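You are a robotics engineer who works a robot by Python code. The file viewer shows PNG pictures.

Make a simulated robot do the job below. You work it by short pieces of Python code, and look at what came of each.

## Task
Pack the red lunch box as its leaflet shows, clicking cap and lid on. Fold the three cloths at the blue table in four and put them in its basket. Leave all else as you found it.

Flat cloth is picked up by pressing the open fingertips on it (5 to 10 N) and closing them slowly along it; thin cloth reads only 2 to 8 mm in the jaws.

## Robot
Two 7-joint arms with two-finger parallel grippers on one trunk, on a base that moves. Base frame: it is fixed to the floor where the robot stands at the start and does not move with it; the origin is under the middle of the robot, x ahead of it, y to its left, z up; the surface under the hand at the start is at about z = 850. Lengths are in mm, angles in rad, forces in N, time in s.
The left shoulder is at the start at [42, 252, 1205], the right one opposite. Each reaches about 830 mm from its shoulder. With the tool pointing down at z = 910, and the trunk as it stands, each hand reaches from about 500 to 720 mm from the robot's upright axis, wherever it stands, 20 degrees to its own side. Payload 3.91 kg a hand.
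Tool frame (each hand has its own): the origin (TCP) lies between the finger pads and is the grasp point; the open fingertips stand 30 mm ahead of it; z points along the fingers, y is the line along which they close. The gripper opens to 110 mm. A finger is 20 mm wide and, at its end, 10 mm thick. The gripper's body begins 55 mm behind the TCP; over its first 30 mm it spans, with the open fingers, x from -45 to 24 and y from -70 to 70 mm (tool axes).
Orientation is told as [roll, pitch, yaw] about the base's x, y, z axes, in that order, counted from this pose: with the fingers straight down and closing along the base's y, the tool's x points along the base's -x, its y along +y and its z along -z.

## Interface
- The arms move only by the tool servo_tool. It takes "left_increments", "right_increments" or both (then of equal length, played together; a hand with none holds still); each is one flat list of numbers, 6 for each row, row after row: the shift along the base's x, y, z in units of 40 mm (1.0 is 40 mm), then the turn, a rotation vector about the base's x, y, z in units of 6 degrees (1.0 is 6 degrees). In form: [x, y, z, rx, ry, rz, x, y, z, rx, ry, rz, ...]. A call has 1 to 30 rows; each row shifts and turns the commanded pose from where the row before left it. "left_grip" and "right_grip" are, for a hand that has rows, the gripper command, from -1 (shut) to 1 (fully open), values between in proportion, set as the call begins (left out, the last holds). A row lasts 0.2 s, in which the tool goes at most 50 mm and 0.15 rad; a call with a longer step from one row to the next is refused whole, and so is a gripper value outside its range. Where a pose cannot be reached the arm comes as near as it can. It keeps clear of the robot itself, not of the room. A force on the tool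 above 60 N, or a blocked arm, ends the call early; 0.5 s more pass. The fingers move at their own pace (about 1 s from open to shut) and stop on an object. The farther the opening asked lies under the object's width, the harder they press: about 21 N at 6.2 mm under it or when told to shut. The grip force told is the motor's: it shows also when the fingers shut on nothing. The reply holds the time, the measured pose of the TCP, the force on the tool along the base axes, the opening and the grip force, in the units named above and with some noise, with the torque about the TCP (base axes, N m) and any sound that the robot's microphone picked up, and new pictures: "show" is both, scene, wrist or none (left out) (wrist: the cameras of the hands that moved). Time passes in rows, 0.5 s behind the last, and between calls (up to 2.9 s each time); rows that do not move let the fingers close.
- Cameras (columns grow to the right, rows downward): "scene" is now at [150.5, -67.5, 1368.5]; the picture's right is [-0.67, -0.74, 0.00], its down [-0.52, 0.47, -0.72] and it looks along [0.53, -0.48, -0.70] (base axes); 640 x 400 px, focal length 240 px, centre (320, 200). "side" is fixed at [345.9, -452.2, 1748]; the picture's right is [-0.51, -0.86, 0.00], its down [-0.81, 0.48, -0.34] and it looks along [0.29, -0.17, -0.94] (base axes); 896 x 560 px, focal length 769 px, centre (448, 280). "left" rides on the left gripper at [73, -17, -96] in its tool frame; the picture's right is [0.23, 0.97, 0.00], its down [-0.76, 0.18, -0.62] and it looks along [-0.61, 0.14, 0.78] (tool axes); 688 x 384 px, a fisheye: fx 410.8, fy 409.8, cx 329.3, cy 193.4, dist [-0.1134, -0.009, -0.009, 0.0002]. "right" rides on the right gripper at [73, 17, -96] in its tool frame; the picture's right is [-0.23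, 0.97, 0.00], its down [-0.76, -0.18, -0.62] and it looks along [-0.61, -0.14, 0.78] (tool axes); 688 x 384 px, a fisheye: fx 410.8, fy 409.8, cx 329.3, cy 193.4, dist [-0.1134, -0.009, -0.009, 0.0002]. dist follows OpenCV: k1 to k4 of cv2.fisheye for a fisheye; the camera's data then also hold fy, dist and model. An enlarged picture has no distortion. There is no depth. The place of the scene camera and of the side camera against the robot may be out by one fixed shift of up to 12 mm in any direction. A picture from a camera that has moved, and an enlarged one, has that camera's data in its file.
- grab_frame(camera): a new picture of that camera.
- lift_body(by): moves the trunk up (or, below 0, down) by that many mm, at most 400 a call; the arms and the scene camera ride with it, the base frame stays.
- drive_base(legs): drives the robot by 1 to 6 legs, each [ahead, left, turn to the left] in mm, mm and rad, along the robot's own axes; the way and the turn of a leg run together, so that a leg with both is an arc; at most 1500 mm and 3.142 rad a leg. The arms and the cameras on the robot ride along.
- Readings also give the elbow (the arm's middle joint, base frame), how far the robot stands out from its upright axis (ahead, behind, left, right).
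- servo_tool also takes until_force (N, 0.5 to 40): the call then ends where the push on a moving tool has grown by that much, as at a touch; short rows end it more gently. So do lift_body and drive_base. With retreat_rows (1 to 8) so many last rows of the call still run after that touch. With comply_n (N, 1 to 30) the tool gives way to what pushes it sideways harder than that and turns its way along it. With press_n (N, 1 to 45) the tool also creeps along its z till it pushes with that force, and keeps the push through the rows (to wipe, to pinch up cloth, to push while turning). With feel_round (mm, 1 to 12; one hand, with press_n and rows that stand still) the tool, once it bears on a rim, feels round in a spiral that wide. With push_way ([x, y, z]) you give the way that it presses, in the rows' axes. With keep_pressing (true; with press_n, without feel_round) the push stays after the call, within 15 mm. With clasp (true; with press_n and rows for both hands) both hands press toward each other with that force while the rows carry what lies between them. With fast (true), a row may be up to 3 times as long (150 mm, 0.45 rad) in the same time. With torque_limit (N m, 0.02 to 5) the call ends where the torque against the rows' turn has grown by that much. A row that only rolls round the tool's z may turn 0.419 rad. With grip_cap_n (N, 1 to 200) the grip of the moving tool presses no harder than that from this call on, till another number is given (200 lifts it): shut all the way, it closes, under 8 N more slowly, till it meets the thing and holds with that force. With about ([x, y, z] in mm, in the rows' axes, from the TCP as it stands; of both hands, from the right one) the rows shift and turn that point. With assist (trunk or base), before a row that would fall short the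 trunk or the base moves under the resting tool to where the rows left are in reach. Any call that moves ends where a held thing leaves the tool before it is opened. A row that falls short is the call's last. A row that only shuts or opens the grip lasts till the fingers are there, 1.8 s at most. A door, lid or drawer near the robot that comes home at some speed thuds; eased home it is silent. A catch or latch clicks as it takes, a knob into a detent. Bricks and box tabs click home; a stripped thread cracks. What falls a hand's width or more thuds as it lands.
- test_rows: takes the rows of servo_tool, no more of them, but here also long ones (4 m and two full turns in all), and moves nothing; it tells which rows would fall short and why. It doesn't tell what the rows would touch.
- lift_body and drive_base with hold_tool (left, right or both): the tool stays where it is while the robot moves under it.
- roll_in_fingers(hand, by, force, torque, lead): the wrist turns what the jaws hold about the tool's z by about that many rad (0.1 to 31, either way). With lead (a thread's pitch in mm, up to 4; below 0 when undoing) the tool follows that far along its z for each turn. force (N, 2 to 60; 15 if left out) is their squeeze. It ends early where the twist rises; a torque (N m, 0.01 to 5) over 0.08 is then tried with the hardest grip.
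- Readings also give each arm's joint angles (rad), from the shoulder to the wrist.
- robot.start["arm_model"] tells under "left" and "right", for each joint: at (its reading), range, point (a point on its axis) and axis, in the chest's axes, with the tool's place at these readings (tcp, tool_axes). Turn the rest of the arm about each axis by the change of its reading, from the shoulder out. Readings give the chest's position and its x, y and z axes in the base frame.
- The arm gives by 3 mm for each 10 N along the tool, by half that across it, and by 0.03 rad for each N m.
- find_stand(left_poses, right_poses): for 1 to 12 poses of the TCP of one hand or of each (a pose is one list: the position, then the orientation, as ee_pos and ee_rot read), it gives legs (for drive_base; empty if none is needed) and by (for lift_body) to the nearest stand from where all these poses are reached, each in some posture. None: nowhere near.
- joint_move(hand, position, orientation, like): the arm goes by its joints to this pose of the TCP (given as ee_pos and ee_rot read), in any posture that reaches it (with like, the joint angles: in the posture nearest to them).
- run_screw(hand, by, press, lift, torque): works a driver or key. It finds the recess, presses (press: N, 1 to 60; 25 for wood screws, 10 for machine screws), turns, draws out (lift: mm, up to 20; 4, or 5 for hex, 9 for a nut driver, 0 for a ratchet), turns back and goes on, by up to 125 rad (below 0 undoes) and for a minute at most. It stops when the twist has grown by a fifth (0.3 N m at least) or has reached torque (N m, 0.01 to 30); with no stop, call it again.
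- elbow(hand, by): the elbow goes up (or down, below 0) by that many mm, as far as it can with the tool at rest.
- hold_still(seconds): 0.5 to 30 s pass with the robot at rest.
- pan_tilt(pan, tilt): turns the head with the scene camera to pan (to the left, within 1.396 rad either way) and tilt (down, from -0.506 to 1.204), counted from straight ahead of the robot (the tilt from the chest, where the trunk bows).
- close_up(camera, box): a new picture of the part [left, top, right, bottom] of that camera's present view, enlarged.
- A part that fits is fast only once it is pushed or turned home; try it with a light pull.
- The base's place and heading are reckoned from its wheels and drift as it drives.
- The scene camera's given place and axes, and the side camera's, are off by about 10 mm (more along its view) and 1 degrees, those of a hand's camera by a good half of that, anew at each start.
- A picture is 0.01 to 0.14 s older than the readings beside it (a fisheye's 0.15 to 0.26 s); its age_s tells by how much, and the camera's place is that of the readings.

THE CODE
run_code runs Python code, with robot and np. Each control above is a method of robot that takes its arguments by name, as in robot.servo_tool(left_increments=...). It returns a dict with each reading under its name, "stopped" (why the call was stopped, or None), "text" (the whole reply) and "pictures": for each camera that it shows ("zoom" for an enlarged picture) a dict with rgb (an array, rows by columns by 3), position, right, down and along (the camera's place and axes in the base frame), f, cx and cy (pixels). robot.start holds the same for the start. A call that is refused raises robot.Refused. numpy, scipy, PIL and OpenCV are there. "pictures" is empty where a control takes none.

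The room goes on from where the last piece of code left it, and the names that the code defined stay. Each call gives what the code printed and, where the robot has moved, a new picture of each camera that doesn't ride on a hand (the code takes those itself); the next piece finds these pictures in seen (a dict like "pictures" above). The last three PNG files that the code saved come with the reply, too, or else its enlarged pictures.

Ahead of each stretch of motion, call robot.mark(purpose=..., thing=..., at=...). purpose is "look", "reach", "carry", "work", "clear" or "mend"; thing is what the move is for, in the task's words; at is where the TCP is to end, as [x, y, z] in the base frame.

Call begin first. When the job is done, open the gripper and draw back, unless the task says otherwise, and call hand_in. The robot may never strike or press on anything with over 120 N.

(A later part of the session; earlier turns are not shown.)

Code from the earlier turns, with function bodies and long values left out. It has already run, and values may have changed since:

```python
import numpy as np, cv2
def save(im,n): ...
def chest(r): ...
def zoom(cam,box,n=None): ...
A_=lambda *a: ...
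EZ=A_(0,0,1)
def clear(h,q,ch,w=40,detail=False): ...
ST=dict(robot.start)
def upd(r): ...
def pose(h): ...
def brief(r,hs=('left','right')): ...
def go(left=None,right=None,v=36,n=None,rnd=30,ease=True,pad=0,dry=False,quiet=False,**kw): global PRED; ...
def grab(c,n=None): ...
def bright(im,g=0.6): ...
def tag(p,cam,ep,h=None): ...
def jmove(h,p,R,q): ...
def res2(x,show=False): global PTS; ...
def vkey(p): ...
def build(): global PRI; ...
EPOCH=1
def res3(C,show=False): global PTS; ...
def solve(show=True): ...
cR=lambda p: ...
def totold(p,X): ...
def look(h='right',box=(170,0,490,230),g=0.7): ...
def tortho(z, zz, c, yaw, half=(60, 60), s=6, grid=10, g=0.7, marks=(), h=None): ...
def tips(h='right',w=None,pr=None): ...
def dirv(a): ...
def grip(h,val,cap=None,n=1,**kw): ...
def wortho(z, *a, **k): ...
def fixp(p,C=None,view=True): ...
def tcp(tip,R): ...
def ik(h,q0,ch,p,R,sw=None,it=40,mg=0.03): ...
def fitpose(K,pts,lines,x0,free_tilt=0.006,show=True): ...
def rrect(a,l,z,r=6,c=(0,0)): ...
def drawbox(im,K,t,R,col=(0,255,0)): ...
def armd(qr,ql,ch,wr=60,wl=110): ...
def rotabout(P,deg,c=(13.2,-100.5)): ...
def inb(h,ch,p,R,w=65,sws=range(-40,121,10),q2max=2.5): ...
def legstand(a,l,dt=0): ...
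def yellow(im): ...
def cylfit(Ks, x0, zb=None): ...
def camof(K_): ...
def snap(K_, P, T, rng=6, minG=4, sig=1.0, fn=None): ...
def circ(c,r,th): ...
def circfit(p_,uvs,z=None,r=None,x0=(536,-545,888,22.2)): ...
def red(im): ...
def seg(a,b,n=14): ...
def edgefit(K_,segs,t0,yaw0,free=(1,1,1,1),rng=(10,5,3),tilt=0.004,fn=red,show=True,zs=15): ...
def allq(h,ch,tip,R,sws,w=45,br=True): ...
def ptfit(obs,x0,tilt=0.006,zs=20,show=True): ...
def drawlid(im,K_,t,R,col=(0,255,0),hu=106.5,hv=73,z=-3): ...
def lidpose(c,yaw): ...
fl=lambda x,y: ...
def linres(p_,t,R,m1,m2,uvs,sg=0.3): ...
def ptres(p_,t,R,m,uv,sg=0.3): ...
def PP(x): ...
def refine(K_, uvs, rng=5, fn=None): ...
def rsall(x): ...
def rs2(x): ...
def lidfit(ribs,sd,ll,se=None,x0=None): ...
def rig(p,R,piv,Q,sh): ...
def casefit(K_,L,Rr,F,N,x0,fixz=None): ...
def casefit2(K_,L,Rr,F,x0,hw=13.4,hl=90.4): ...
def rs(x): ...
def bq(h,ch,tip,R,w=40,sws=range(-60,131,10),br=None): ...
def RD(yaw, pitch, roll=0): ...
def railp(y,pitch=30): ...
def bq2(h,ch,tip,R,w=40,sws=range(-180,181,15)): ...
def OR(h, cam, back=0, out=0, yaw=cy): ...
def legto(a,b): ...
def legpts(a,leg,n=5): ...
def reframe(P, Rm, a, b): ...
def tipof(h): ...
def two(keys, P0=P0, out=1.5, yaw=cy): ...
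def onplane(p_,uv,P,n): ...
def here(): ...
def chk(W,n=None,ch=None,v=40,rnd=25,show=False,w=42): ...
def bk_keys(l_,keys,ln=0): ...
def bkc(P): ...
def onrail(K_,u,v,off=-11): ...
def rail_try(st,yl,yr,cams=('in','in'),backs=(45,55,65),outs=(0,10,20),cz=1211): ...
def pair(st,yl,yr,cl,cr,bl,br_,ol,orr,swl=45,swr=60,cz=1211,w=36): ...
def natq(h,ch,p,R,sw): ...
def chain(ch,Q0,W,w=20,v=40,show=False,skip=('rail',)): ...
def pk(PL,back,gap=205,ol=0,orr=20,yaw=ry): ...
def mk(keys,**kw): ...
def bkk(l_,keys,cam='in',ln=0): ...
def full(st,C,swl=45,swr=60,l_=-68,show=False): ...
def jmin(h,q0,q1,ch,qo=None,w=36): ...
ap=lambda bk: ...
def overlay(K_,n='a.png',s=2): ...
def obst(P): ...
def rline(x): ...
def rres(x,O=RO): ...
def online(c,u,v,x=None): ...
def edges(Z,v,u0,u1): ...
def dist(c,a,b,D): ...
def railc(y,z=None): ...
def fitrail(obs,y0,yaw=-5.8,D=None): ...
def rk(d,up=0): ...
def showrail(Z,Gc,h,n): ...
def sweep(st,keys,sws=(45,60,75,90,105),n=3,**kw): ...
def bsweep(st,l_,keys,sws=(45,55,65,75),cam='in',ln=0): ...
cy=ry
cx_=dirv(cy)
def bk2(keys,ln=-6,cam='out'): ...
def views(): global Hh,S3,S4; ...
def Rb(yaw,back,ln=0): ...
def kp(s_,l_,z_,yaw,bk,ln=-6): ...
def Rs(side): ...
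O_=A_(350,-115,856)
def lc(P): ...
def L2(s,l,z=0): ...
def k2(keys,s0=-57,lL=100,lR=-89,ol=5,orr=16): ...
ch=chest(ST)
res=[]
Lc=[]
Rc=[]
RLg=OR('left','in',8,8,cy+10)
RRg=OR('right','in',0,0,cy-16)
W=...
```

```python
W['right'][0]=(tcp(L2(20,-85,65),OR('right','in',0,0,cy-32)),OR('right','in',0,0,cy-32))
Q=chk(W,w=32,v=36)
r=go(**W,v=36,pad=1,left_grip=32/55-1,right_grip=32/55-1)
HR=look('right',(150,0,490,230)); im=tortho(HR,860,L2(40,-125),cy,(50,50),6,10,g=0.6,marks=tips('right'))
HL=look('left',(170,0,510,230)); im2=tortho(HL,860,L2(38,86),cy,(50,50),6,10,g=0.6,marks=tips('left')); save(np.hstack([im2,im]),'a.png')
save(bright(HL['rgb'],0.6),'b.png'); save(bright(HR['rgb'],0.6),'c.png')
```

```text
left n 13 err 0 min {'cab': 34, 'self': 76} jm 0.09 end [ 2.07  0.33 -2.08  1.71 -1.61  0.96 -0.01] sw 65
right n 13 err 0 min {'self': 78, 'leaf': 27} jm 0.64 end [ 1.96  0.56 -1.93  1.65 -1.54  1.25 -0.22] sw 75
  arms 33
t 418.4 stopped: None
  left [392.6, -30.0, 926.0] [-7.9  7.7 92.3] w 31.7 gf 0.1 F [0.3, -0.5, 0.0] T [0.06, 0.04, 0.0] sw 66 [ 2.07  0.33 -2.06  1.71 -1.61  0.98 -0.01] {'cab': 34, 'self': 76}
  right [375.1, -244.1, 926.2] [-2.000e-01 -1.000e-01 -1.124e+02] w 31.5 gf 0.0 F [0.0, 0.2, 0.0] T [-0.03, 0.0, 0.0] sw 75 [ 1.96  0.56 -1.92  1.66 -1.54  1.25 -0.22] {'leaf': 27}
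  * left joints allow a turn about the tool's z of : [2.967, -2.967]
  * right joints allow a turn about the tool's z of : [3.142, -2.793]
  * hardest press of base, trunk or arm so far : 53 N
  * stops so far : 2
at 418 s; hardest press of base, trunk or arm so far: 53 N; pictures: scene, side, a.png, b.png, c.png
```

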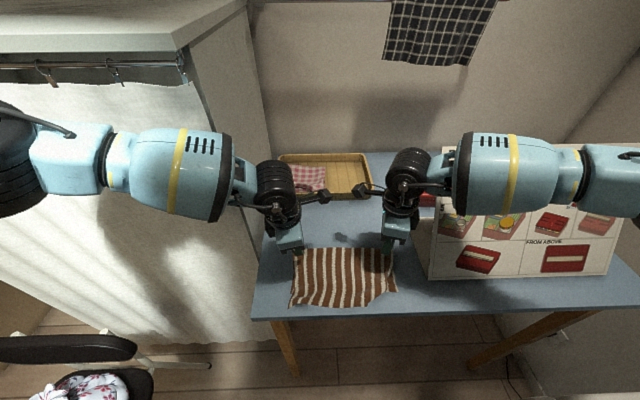

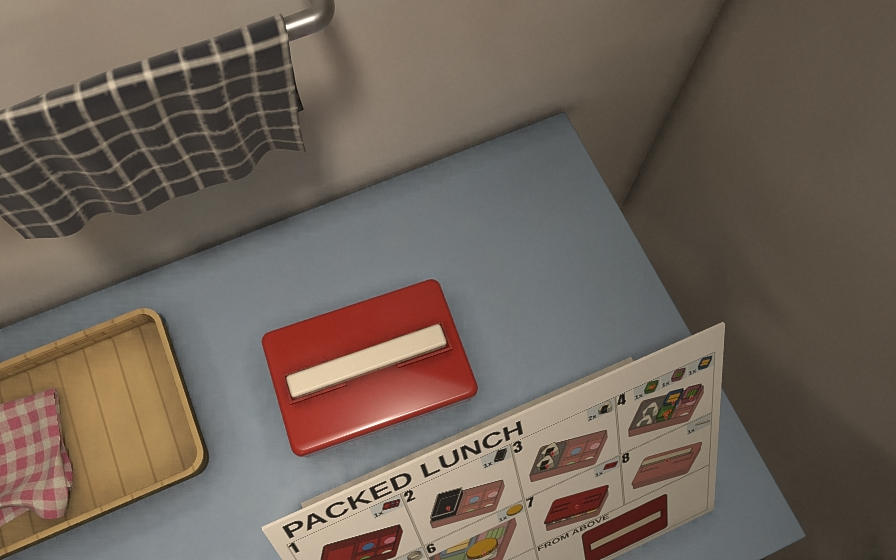

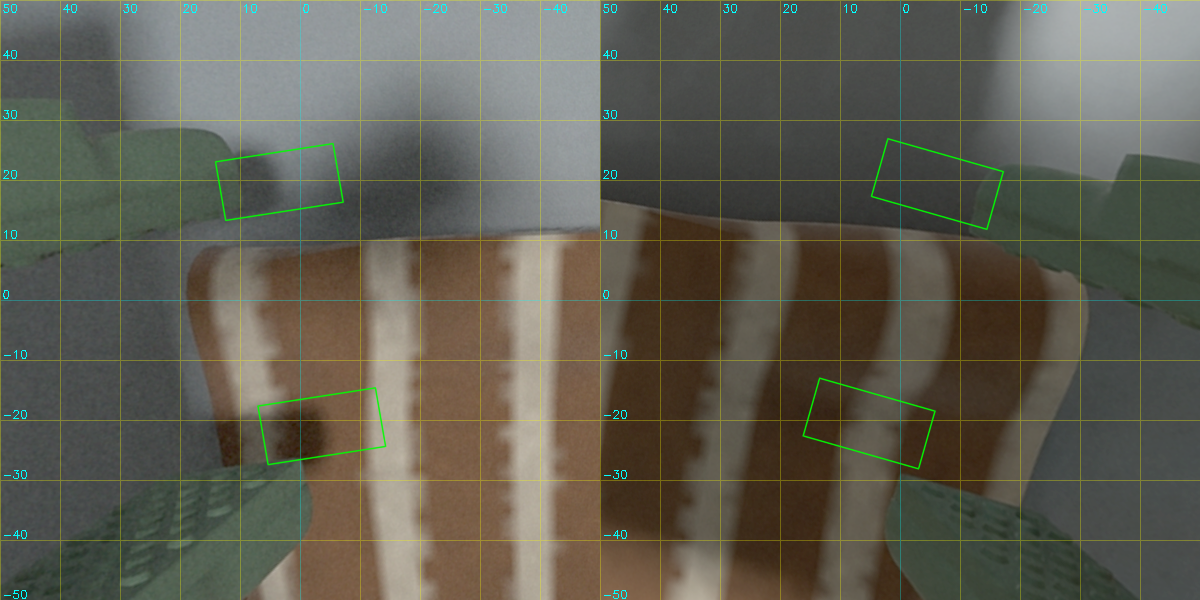

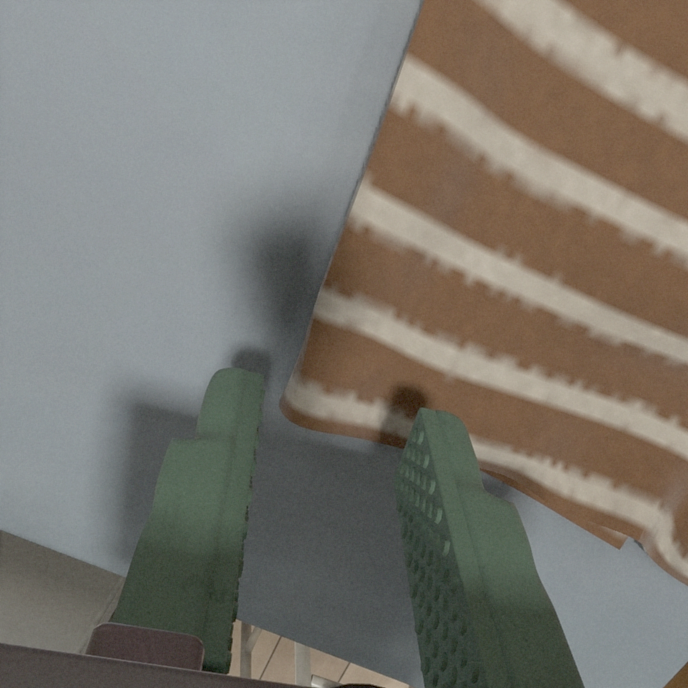

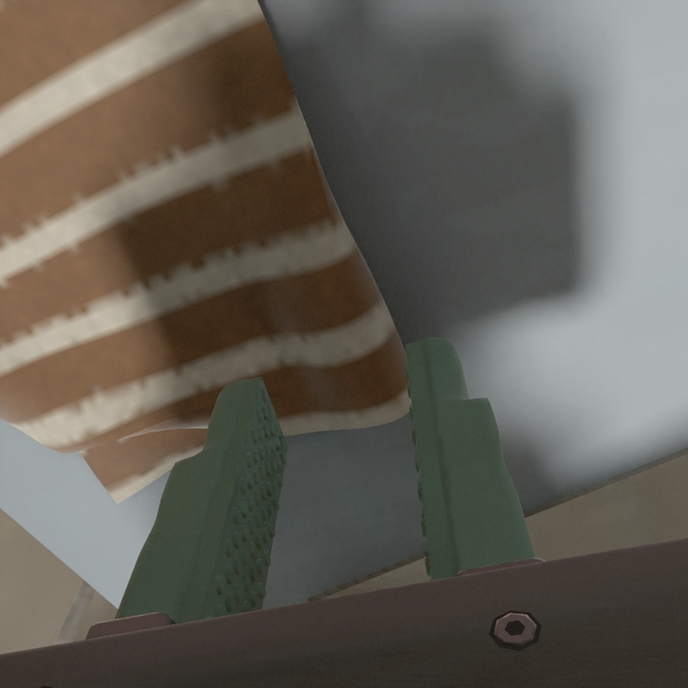

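```python
W={'left':[(tcp(L2(37,86,2),RLg),RLg)],'right':[(tcp(L2(41,-127,3),RRg),RRg)]}; Q=chk(W,w=32)
r=go(**W,v=20,until_force=4)
r=upd(robot.servo_tool(left_increments=[0.]*6,right_increments=[0.]*6,left_grip=-1,right_grip=-1)); brief(r)
g0=np.linalg.norm((tipof('left')-tipof('right'))[:2]); print(g0)
assert ST['left_width']>1.0 and ST['right_width']>1.0
def k3(keys,gap,ol=5,orr=12,yl=0,yr=0):
    W={'left':[],'right':[]}
    for k in keys:
        s_,l_,z_,bk=k[:4]; o=dict(ol=ol,orr=orr,yl=yl,yr=yr); o.update(k[4] if len(k)>4 else {})
        Rl=OR('left','in',bk,o['ol'],cy+o['yl']); Rr=OR('right','in',bk,o['orr'],cy+o['yr'])
        W['left'].append((tcp(L2(s_,l_,z_),Rl),Rl)); W['right'].append((tcp(L2(s_,l_-gap,z_),Rr),Rr))
    return W
W=k3([(30,90,50,10,dict(ol=7,orr=3,yl=8,yr=-12)),(25,100,120,18,dict(orr=8,yl=3,yr=-5)),(45,100,175,25)],211); Q=chk(W,w=3,v=26)
```

```text
left n 3 err 0 min {'cab': 34, 'self': 75} jm 0.47 end [ 2.    0.31 -2.1   1.67 -1.68  0.92  0.01] sw 65
right n 3 err 0 min {'leaf': 28} jm 0.62 end [ 1.9   0.54 -1.95  1.62 -1.59  1.19 -0.22] sw 74
  arms 34
t 420.4 stopped: None
  left [392.7, -29.8, 887.2] [-7.9  8.2 92.8] w 31.7 gf 0.1 F [0.3, -0.5, 1.6] T [0.06, 0.06, 0.0] sw 65 [ 2.    0.31 -2.1   1.66 -1.68  0.91  0.01] {'cab': 33, 'self': 75}
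  right [376.4, -246.0, 889.0] [  -0.2   -0.2 -112.6] w 31.5 gf 0.0 F [0.1, 0.1, 0.0] T [0.0, 0.01, 0.0] sw 74 [ 1.89  0.54 -1.94  1.61 -1.59  1.2  -0.22] {'leaf': 34}
  * left joints allow a turn about the tool's z of : [2.967, -2.967]
  * right joints allow a turn about the tool's z of : [3.142, -2.793]
  * hardest press of base, trunk or arm so far : 53 N
  * stops so far : 2
t 421.1 stopped: None
  left [392.7, -29.9, 887.2] [-7.9  8.2 92.8] w 4.1 gf 21.2 F [0.2, -0.8, 0.1] T [0.06, 0.04, -0.01] sw 65 [ 2.    0.31 -2.1   1.67 -1.68  0.91  0.01] {'cab': 33, 'self': 75}
  right [376.2, -245.8, 888.8] [ 1.000e-01 -1.000e-01 -1.126e+02] w 2.1 gf 20.6 F [0.0, 0.2, 0.4] T [0.01, 0.01, 0.0] sw 74 [ 1.89  0.54 -1.94  1.61 -1.6   1.2  -0.22] {'leaf': 34}
  * left_mean force : [0.24, -0.63, 0.52]
  * right_mean force : [0.07, 0.12, 0.21]
  * left joints allow a turn about the tool's z of : [2.967, -2.967]
  * right joints allow a turn about the tool's z of : [3.142, -2.793]
  * hardest press of base, trunk or arm so far : 53 N
  * stops so far : 2
212.96974423209937
left n 9 err 0 min {'cab': 36, 'self': 75} jm 0.47 end [ 2.36  0.42 -2.03  1.96 -1.72  1.07  0.  ] sw 62
right n 9 err 0 min {'leaf': 27} jm 0.45 end [ 2.18  0.8  -1.84  2.07 -1.8   1.09 -0.28] sw 79
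  arms 24
at 421 s; hardest press of base, trunk or arm so far: 53 N; pictures: scene, side
```

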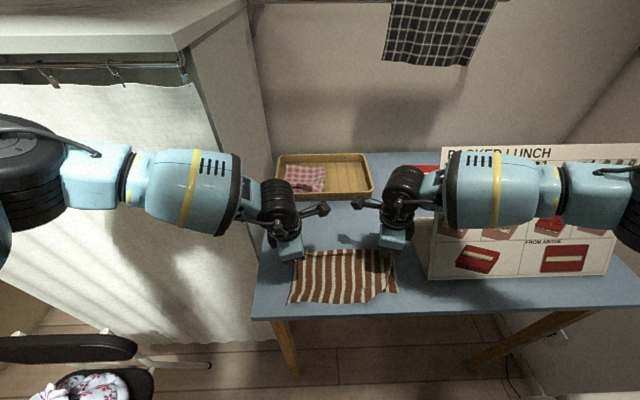

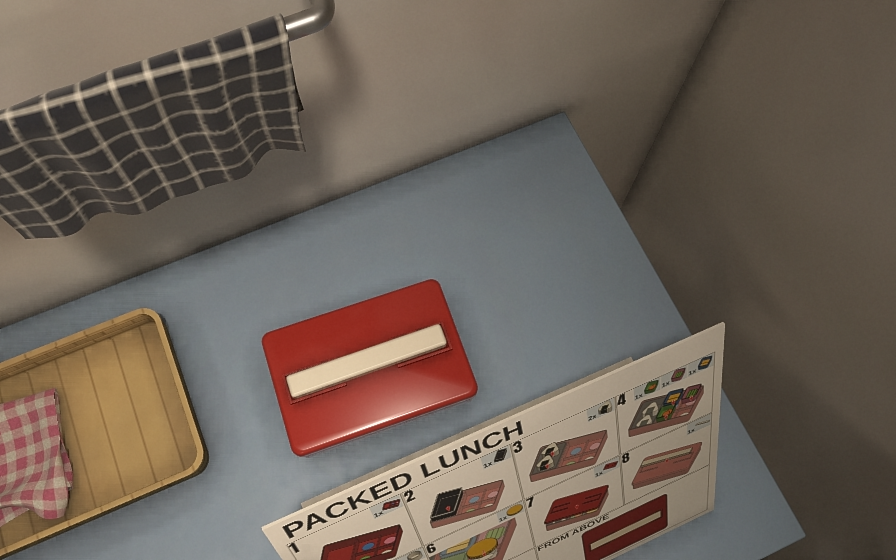

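```python
W=k3([(28,92,50,10,dict(ol=7,orr=4,yl=9,yr=-14)),(22,101,120,18,dict(ol=7,orr=11,yl=5,yr=-8)),(45,101,170,25,dict(ol=6,orr=14))],211); Q=chk(W,w=3,v=26)
r=go(**W,v=26,pad=3)
S1=tag(zoom('scene',(240,170,420,290)),'scene',EPOCH); save(bright(S1['rgb'],0.6),'a.png')
save(bright(grab('left')['rgb'],0.7),'b.png'); save(bright(grab('right')['rgb'],0.7),'c.png')
```

```text
left n 9 err 0 min {'cab': 36, 'self': 75} jm 0.46 end [ 2.35  0.43 -2.03  1.96 -1.74  1.05  0.01] sw 63
right n 9 err 0 min {'leaf': 27} jm 0.44 end [ 2.16  0.81 -1.84  2.07 -1.8   1.05 -0.3 ] sw 79
  arms 27
t 423.6 stopped: None
  left [393.6, -15.2, 1053.1] [-25.2   5.5  80.7] w 4.1 gf 21.2 F [0.0, -0.7, -0.2] T [0.06, 0.0, 0.01] sw 63 [ 2.35  0.43 -2.03  1.96 -1.74  1.04  0.  ] {'cab': 44}
  right [369.8, -235.2, 1052.5] [ 25.6  12.9 -90.7] w 2.1 gf 21.3 F [0.1, 0.7, 0.1] T [-0.07, 0.04, -0.05] sw 78 [ 2.17  0.81 -1.86  2.06 -1.79  1.03 -0.29] {'leaf': 65}
  * left_mean force : [0.06, -0.63, -0.23]
  * right_mean force : [0.09, 0.7, 0.16]
  * left joints allow a turn about the tool's z of : [2.967, -3.142]
  * right joints allow a turn about the tool's z of : [3.316, -2.618]
  * hardest press of base, trunk or arm so far : 53 N
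  * stops so far : 2
at 424 s; hardest press of base, trunk or arm so far: 53 N; pictures: scene, side, a.png, b.png, c.png
```

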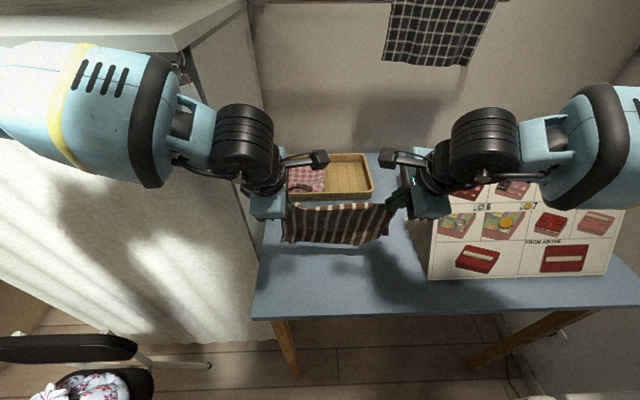

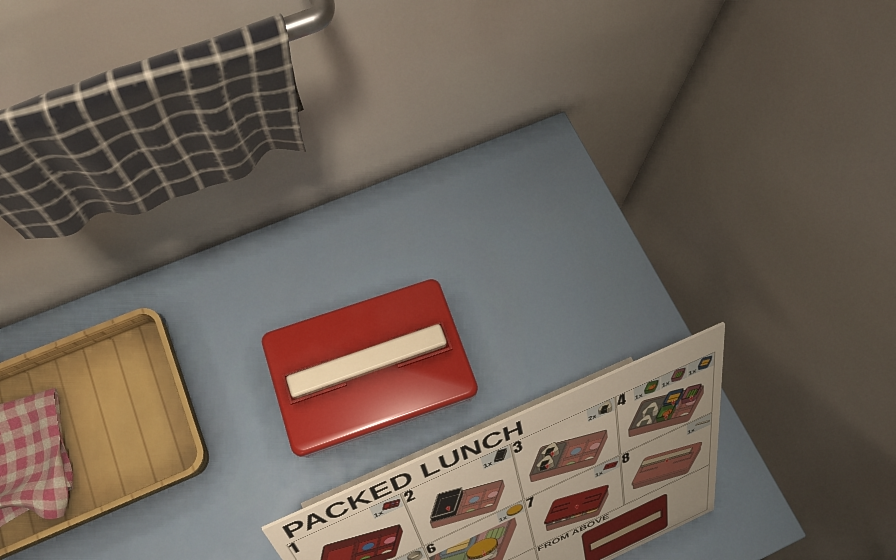

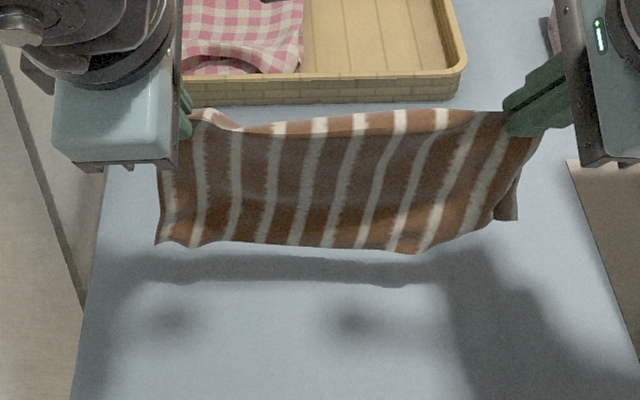

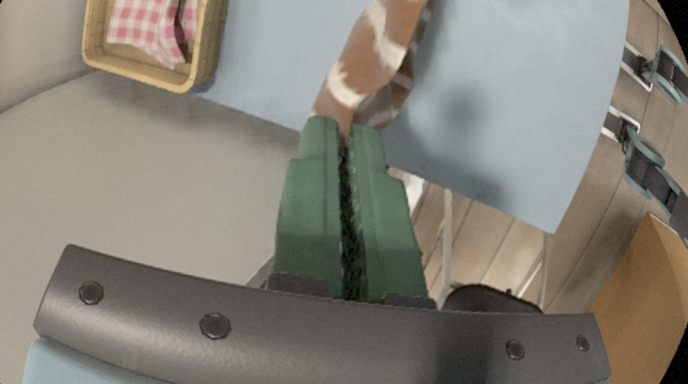

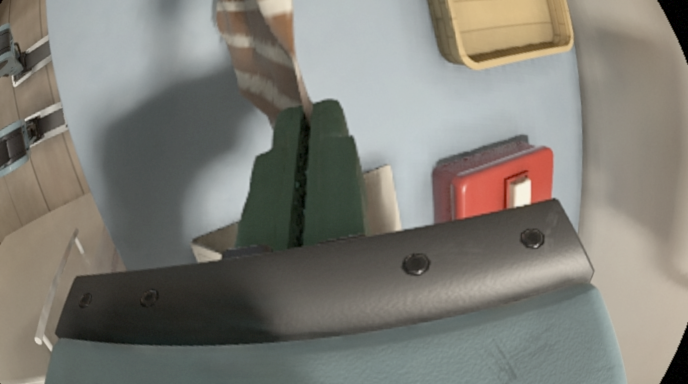

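```python
S2=tag(zoom('scene',(340,195,404,255)),'scene',EPOCH); save(bright(S2['rgb'],0.5),'a.png')
H=look('right',(190,0,340,140)); save(bright(H['rgb'],0.6),'b.png')
S3=tag(zoom('scene',(272,195,336,255)),'scene',EPOCH); save(bright(S3['rgb'],0.5),'c.png')
```

```text
at 424 s; hardest press of base, trunk or arm so far: 53 N; pictures: a.png, b.png, c.png
```

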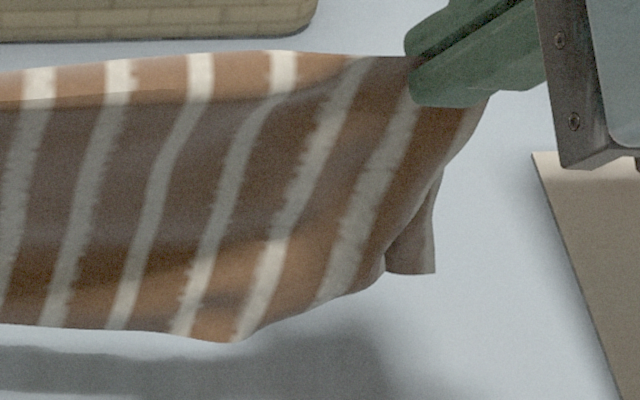

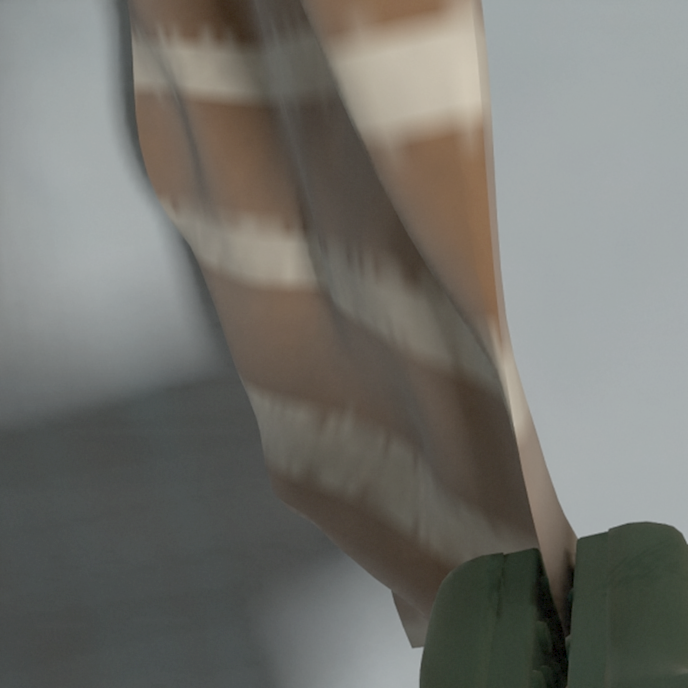

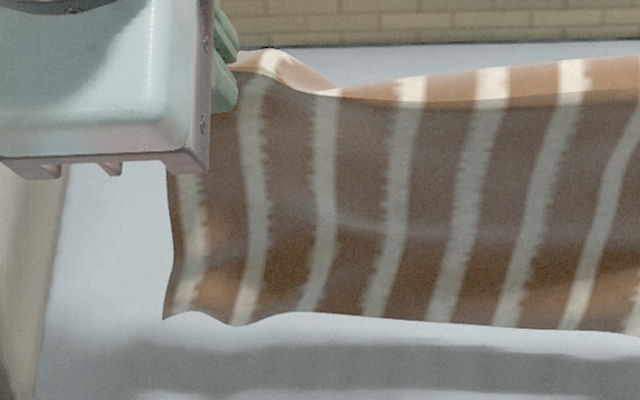

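```python
rows=[]
for i in range(3):
    rows+=list((-42*cx_+14*EZ)/40)+[0,0,0]+list((42*cx_-14*EZ)/40)+[0,0,0]
rows=[float(x) for x in rows]+[0.]*6*4
r=upd(robot.servo_tool(left_increments=rows,right_increments=rows)); brief(r)
S1=tag(zoom('scene',(240,170,420,290)),'scene',EPOCH); save(bright(S1['rgb'],0.6),'a.png')
```

```text
t 426.5 stopped: None
  left [393.7, -14.7, 1053.4] [-25.2   5.5  80.7] w 4.1 gf 21.1 F [-0.1, -0.6, 0.0] T [0.04, 0.02, 0.01] sw 62 [ 2.36  0.43 -2.04  1.96 -1.74  1.03  0.  ] {'cab': 44}
  right [369.3, -235.7, 1053.2] [ 25.6  12.9 -90.3] w 2.1 gf 20.8 F [0.0, 0.8, 0.2] T [-0.08, 0.04, -0.07] sw 78 [ 2.18  0.81 -1.86  2.06 -1.78  1.03 -0.3 ] {'leaf': 66}
  * left_mean force : [0.41, -0.81, 0.01]
  * right_mean force : [0.34, 0.85, 0.25]
  * left joints allow a turn about the tool's z of : [2.967, -3.142]
  * right joints allow a turn about the tool's z of : [3.316, -2.618]
  * hardest press of base, trunk or arm so far : 53 N
  * stops so far : 2
at 427 s; hardest press of base, trunk or arm so far: 53 N; pictures: scene, side, a.png
```

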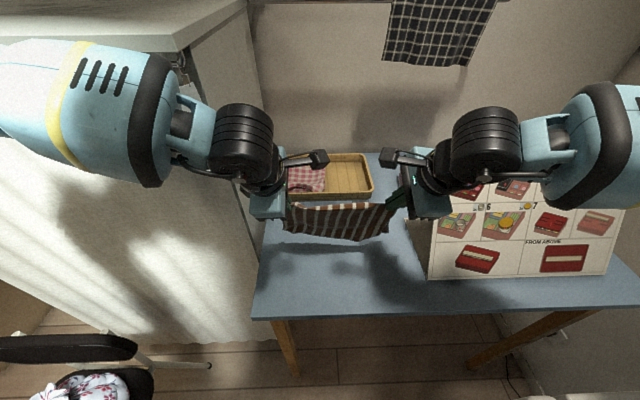

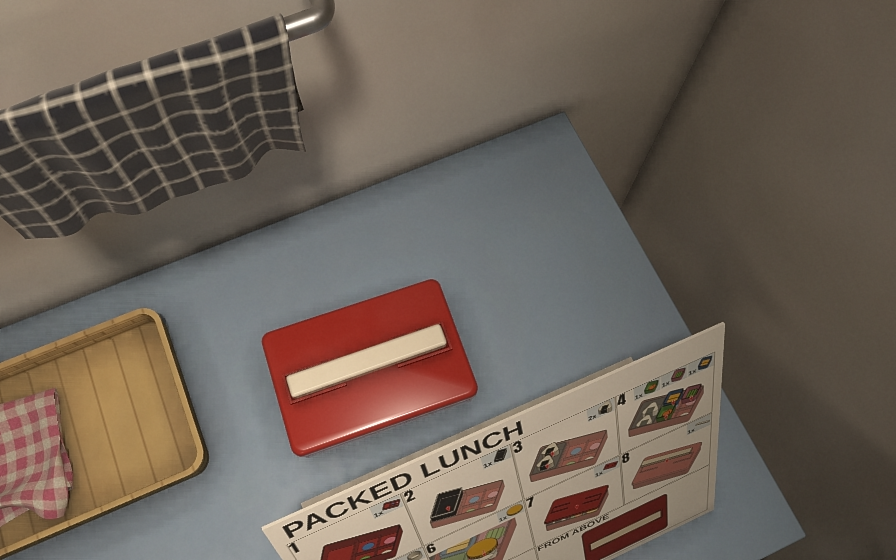

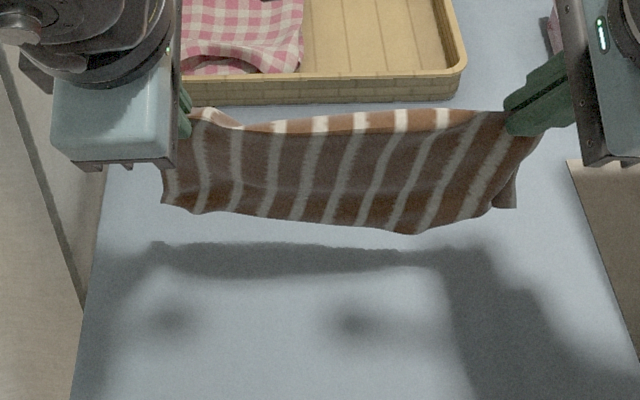

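```python
r=upd(robot.hold_still(seconds=1.0))
S1=tag(zoom('scene',(240,170,420,290)),'scene',EPOCH); save(bright(S1['rgb'],0.6),'a.png')
S2=tag(zoom('scene',(340,195,404,255)),'scene',EPOCH); save(bright(S2['rgb'],0.5),'b.png')
```

```text
at 429 s; hardest press of base, trunk or arm so far: 53 N; pictures: scene, side, a.png, b.png
```

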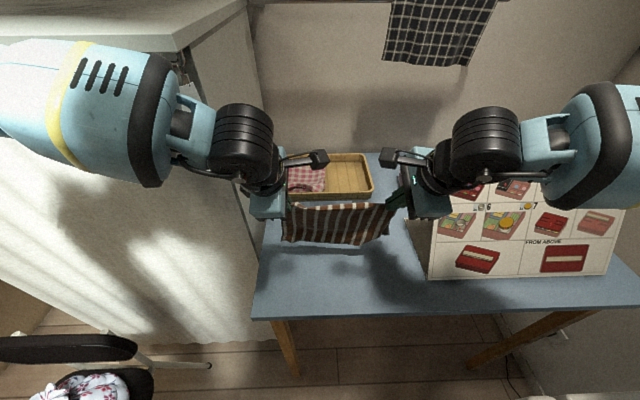

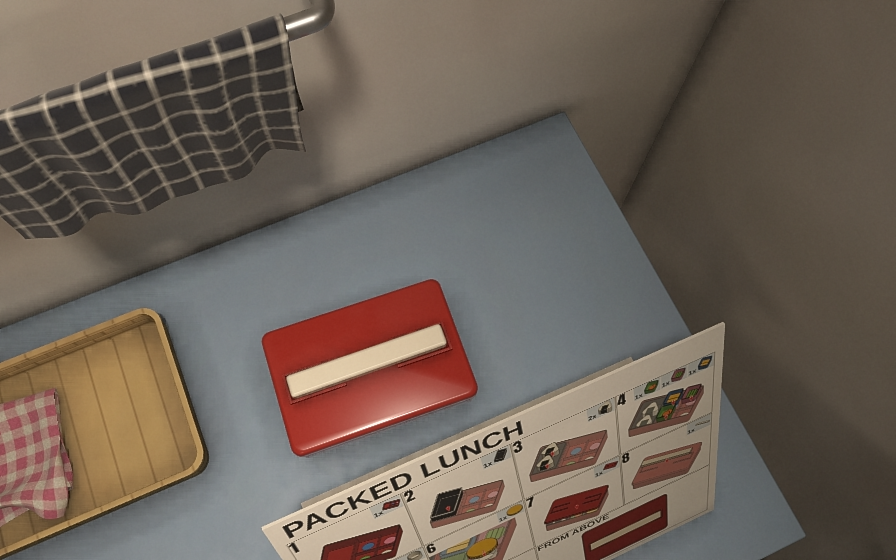

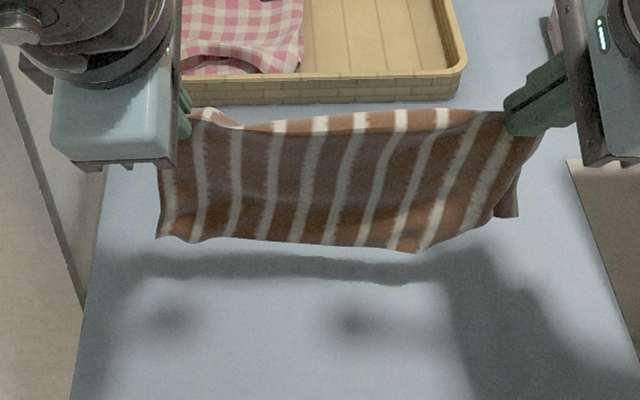

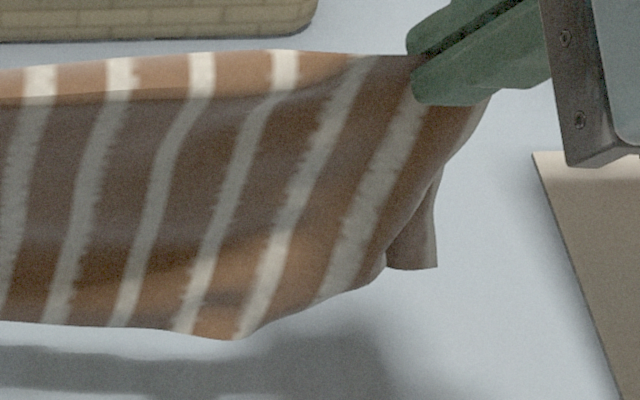

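```python
W=k3([(-40,101,165,15),(-66,101,146,12),(-35,101,115,14),(50,100,30,20),(70,100,11,22)],211,ol=6,orr=14); Q=chk(W,w=3,v=24,rnd=12)
robot.mark(purpose='mend',thing='brown cloth',at=[float(x) for x in W['right'][-1][0].round()])
```

```text
left n 15 err 0 min {'cab': 36, 'self': 76, 'table': 73} jm 0.35 end [ 2.05  0.32 -2.19  1.74 -1.98  0.86  0.06] sw 61
right n 15 err 0 min {'leaf': 24, 'table': 68} jm 0.23 end [ 1.89  0.7  -1.99  1.83 -2.03  0.8  -0.28] sw 74
  arms 48
at 429 s; hardest press of base, trunk or arm so far: 53 N; pictures: none, as the robot has not moved
```

```python
W=k3([(-45,103,165,15),(-72,103,146,12),(-42,103,115,14),(42,103,30,20),(62,103,11,22)],211,ol=6,orr=12); Q=chk(W,w=3,v=24,rnd=12)
r=go(**W,v=26,rnd=12,pad=1)
S1=tag(zoom('scene',(255,210,415,320)),'scene',EPOCH); save(bright(S1['rgb'],0.6),'a.png')
im=tortho(S1,857,O_,cy,(110,170),3,20,g=0.6); save(im,'c.png')
save(bright(grab('right')['rgb'],0.6),'b.png')
```

```text
left n 15 err 0 min {'cab': 34, 'self': 77, 'table': 73} jm 0.32 end [ 2.06  0.33 -2.19  1.78 -2.    0.86  0.09] sw 61
right n 15 err 0 min {'leaf': 31, 'table': 69} jm 0.20 end [ 1.9   0.68 -2.    1.87 -2.07  0.85 -0.21] sw 74
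  arms 43
t 432.6 stopped: None
  left [412.1, -16.1, 894.5] [-22.3   5.3  81.3] w 4.1 gf 21.4 F [0.0, -0.5, 0.2] T [0.06, 0.01, 0.01] sw 62 [ 2.05  0.33 -2.18  1.78 -2.01  0.88  0.09] {'cab': 36, 'table': 72, 'self': 77}
  right [388.0, -233.6, 893.4] [ 22.2  10.8 -92.2] w 2.1 gf 21.4 F [-0.2, 0.4, 0.4] T [-0.06, 0.02, -0.04] sw 74 [ 1.89  0.68 -1.99  1.86 -2.06  0.86 -0.22] {'leaf': 32, 'table': 69}
  * left joints allow a turn about the tool's z of : [3.316, -3.84]
  * right joints allow a turn about the tool's z of : [4.189, -3.142]
  * hardest press of base, trunk or arm so far : 53 N
  * stops so far : 2
at 433 s; hardest press of base, trunk or arm so far: 53 N; pictures: scene, side, a.png, c.png, b.png
```

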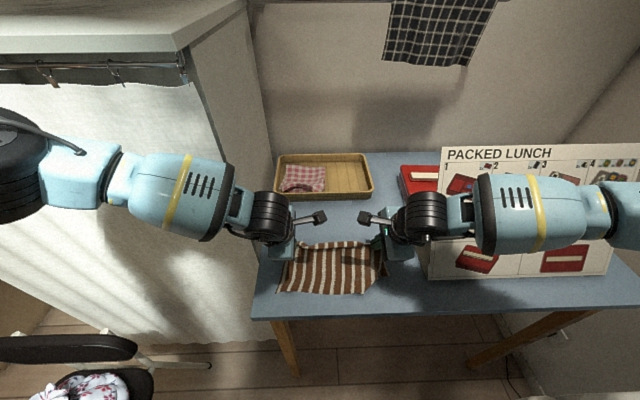

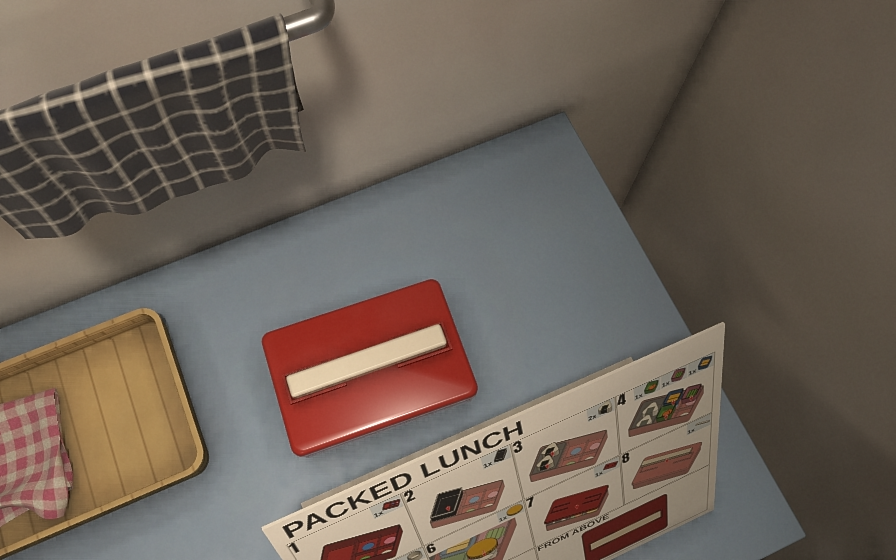

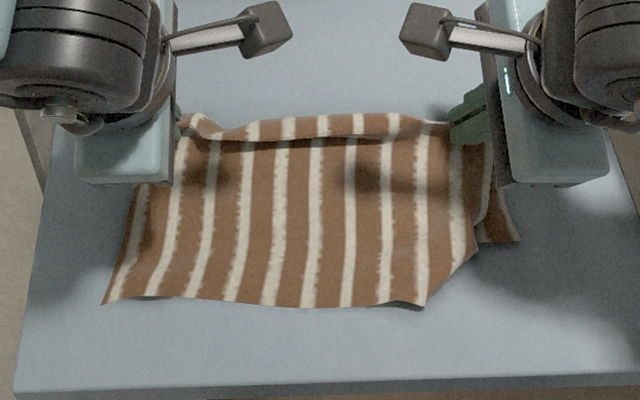

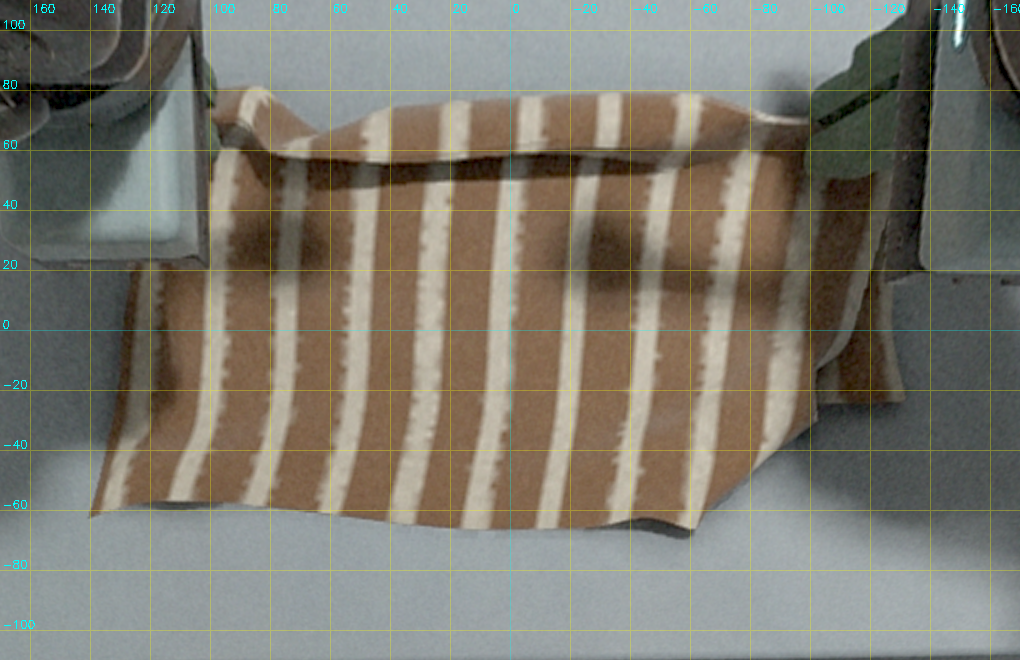

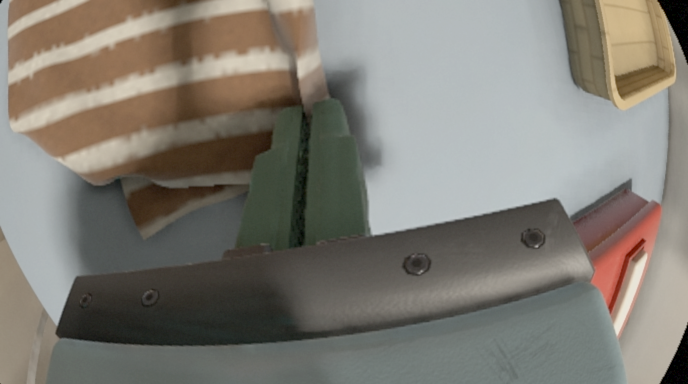

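```python
r=upd(robot.servo_tool(left_increments=[0.]*6,right_increments=[0.]*6,left_grip=24/55-1,right_grip=24/55-1))
pL,RL_=pose('left'); pR,RR_=pose('right'); Rk=OR('left','in',3,5,cy); RRg=OR('right','in',0,0,cy)
W={'left':[(pL+A_(0,0,35),RL_),(pL+A_(-70,30,100),Rk),(tcp(L2(-60,185,130),Rk),Rk)],
   'right':[(pR+A_(0,0,35),RR_),(pR+A_(-40,15,50),OR('right','in',10,8,cy)),(tcp(L2(-50,-40,35),RRg),RRg)]}
Q=chk(W,w=24,v=30)
r=go(**W,v=30,pad=1)
HR=look('right',(150,0,490,230)); im=tortho(HR,858,L2(-50,-40),cy,(60,70),6,10,g=0.6,marks=tips('right')); save(im,'a.png')
S1=tag(zoom('scene',(255,210,415,320)),'scene',EPOCH); save(bright(S1['rgb'],0.6),'b.png')
```

```text
left n 9 err 0 min {'cab': 34, 'self': 78} jm 0.36 end [ 2.34  0.69 -2.09  2.16 -1.43  1.11 -0.2 ] sw 67
right n 9 err 0 min {'leaf': 33} jm 0.58 end [ 1.98  0.41 -1.95  1.91 -1.62  1.21 -0.09] sw 74
  arms 40
t 435.6 stopped: None
  left [309.7, 78.7, 1015.5] [-3.1  5.  83.2] w 24.2 gf 0.0 F [0.3, -0.2, 0.0] T [0.02, 0.04, -0.02] sw 67 [ 2.35  0.69 -2.09  2.16 -1.43  1.11 -0.2 ] {'cab': 72}
  right [295.4, -148.9, 921.4] [  0.3   0.4 -96.3] w 24.2 gf 0.1 F [0.1, -0.1, -0.1] T [0.03, 0.02, 0.0] sw 74 [ 1.98  0.42 -1.95  1.92 -1.62  1.21 -0.09] {}
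  * left joints allow a turn about the tool's z of : [2.793, -3.316]
  * right joints allow a turn about the tool's z of : [3.142, -2.793]
  * hardest press of base, trunk or arm so far : 53 N
  * stops so far : 2
at 436 s; hardest press of base, trunk or arm so far: 53 N; pictures: scene, side, a.png, b.png
```

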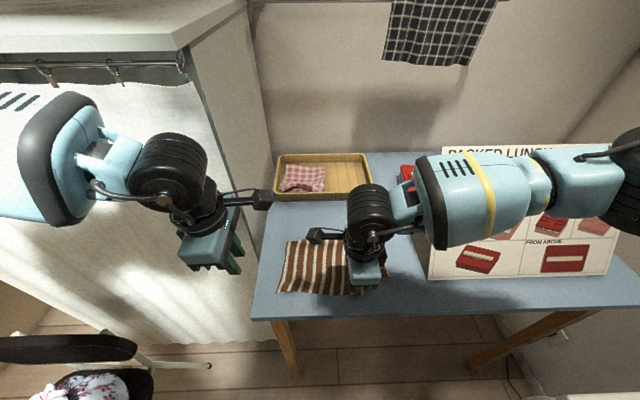

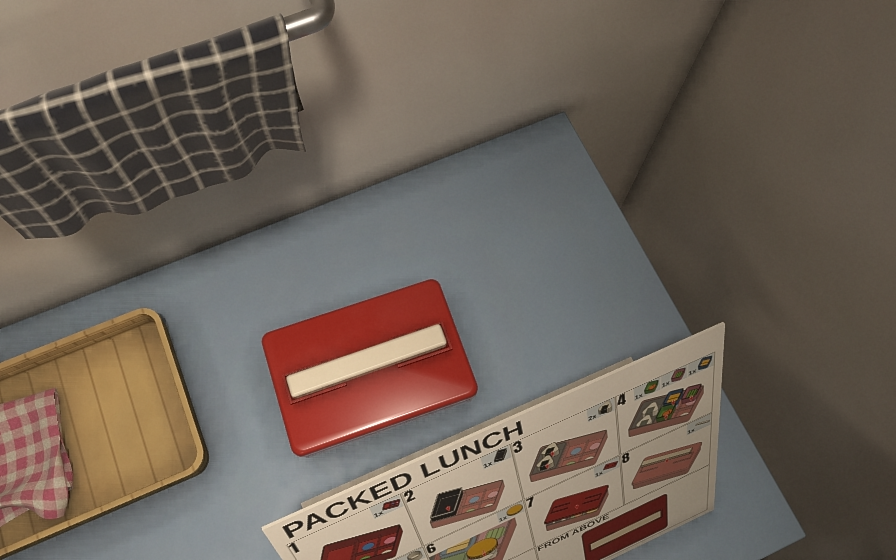

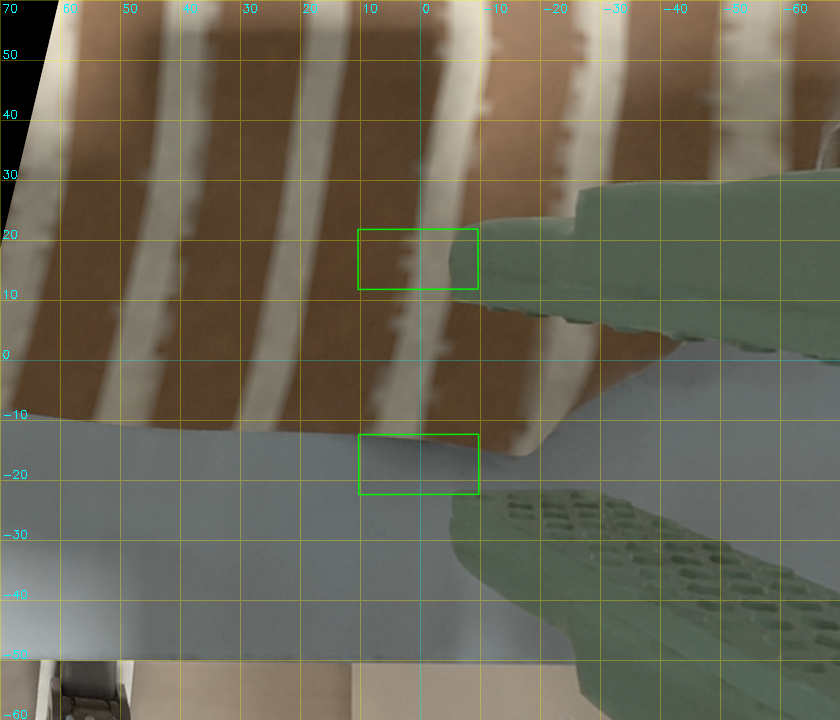

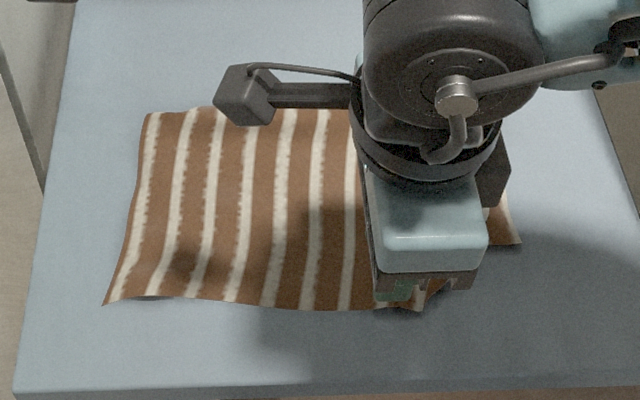

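```python
r=go(right=[(tcp(L2(-46,-42,7),RRg),RRg)],v=20)
r=upd(robot.servo_tool(right_increments=[0.]*6*5,press_n=6)); brief(r,('right',))
r=grip('right',-1,cap=7.5,n=1,press_n=6)
assert ST['right_width']>0.8
R2=OR('right','in',12,0,cy)
r=go(right=[(tcp(L2(-35,-42,40),RRg),RRg),(tcp(L2(-5,-40,95),R2),R2)],v=22,pad=2,right_grip=-1,grip_cap_n=200)
S1=tag(zoom('scene',(255,200,415,320)),'scene',EPOCH); save(bright(S1['rgb'],0.6),'a.png')
save(bright(grab('right')['rgb'],0.6),'b.png'); save(bright(grab('left')['rgb'],0.6),'c.png')
```

```text
t 436.6 stopped: None
  right [299.8, -151.3, 892.5] [ -0.1  -0.1 -96.6] w 24.2 gf 0.1 F [0.1, 0.0, 0.2] T [-0.01, 0.01, 0.0] sw 73 [ 1.94  0.39 -2.    1.86 -1.65  1.17 -0.1 ] {}
  * right joints allow a turn about the tool's z of : [3.142, -2.793]
  * hardest press of base, trunk or arm so far : 53 N
  * stops so far : 2
t 437.8 stopped: None
  right [299.8, -151.4, 885.5] [  0.1  -0.1 -96.6] w 23.9 gf 0.1 F [-1.0, -1.3, 8.3] T [-0.09, -0.12, -0.03] sw 73 [ 1.93  0.39 -2.    1.86 -1.67  1.16 -0.1 ] {}
  * left_mean force : [0.37, -0.08, 0.0]
  * right_mean force : [-0.06, -0.25, 1.77]
  * right joints allow a turn about the tool's z of : [3.142, -2.793]
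  * hardest press of base, trunk or arm so far : 53 N
  * stops so far : 2
t 439.6 stopped: None
  right [300.0, -151.5, 885.6] [  0.2   0.1 -96.6] w 1.6 gf 11.5 F [0.8, 0.4, 5.0] T [0.0, -0.04, 0.0] sw 73 [ 1.93  0.39 -2.    1.86 -1.67  1.16 -0.1 ] {}
  * right joints allow a turn about the tool's z of : [3.142, -2.793]
  * hardest press of base, trunk or arm so far : 53 N
  * stops so far : 2
t 441.6 stopped: None
  right [334.0, -153.7, 977.8] [ 11.8  -0.4 -96.7] w 1.6 gf 11.6 F [-0.2, 0.2, 0.1] T [-0.02, -0.01, -0.02] sw 72 [ 2.11  0.42 -1.93  1.94 -1.7   1.24 -0.04] {}
  * left_mean force : [0.19, -0.14, -0.03]
  * right_mean force : [-0.18, 0.15, 0.23]
  * right joints allow a turn about the tool's z of : [3.142, -2.967]
  * hardest press of base, trunk or arm so far : 53 N
  * stops so far : 2
at 442 s; hardest press of base, trunk or arm so far: 53 N; pictures: scene, side, a.png, b.png, c.png
```

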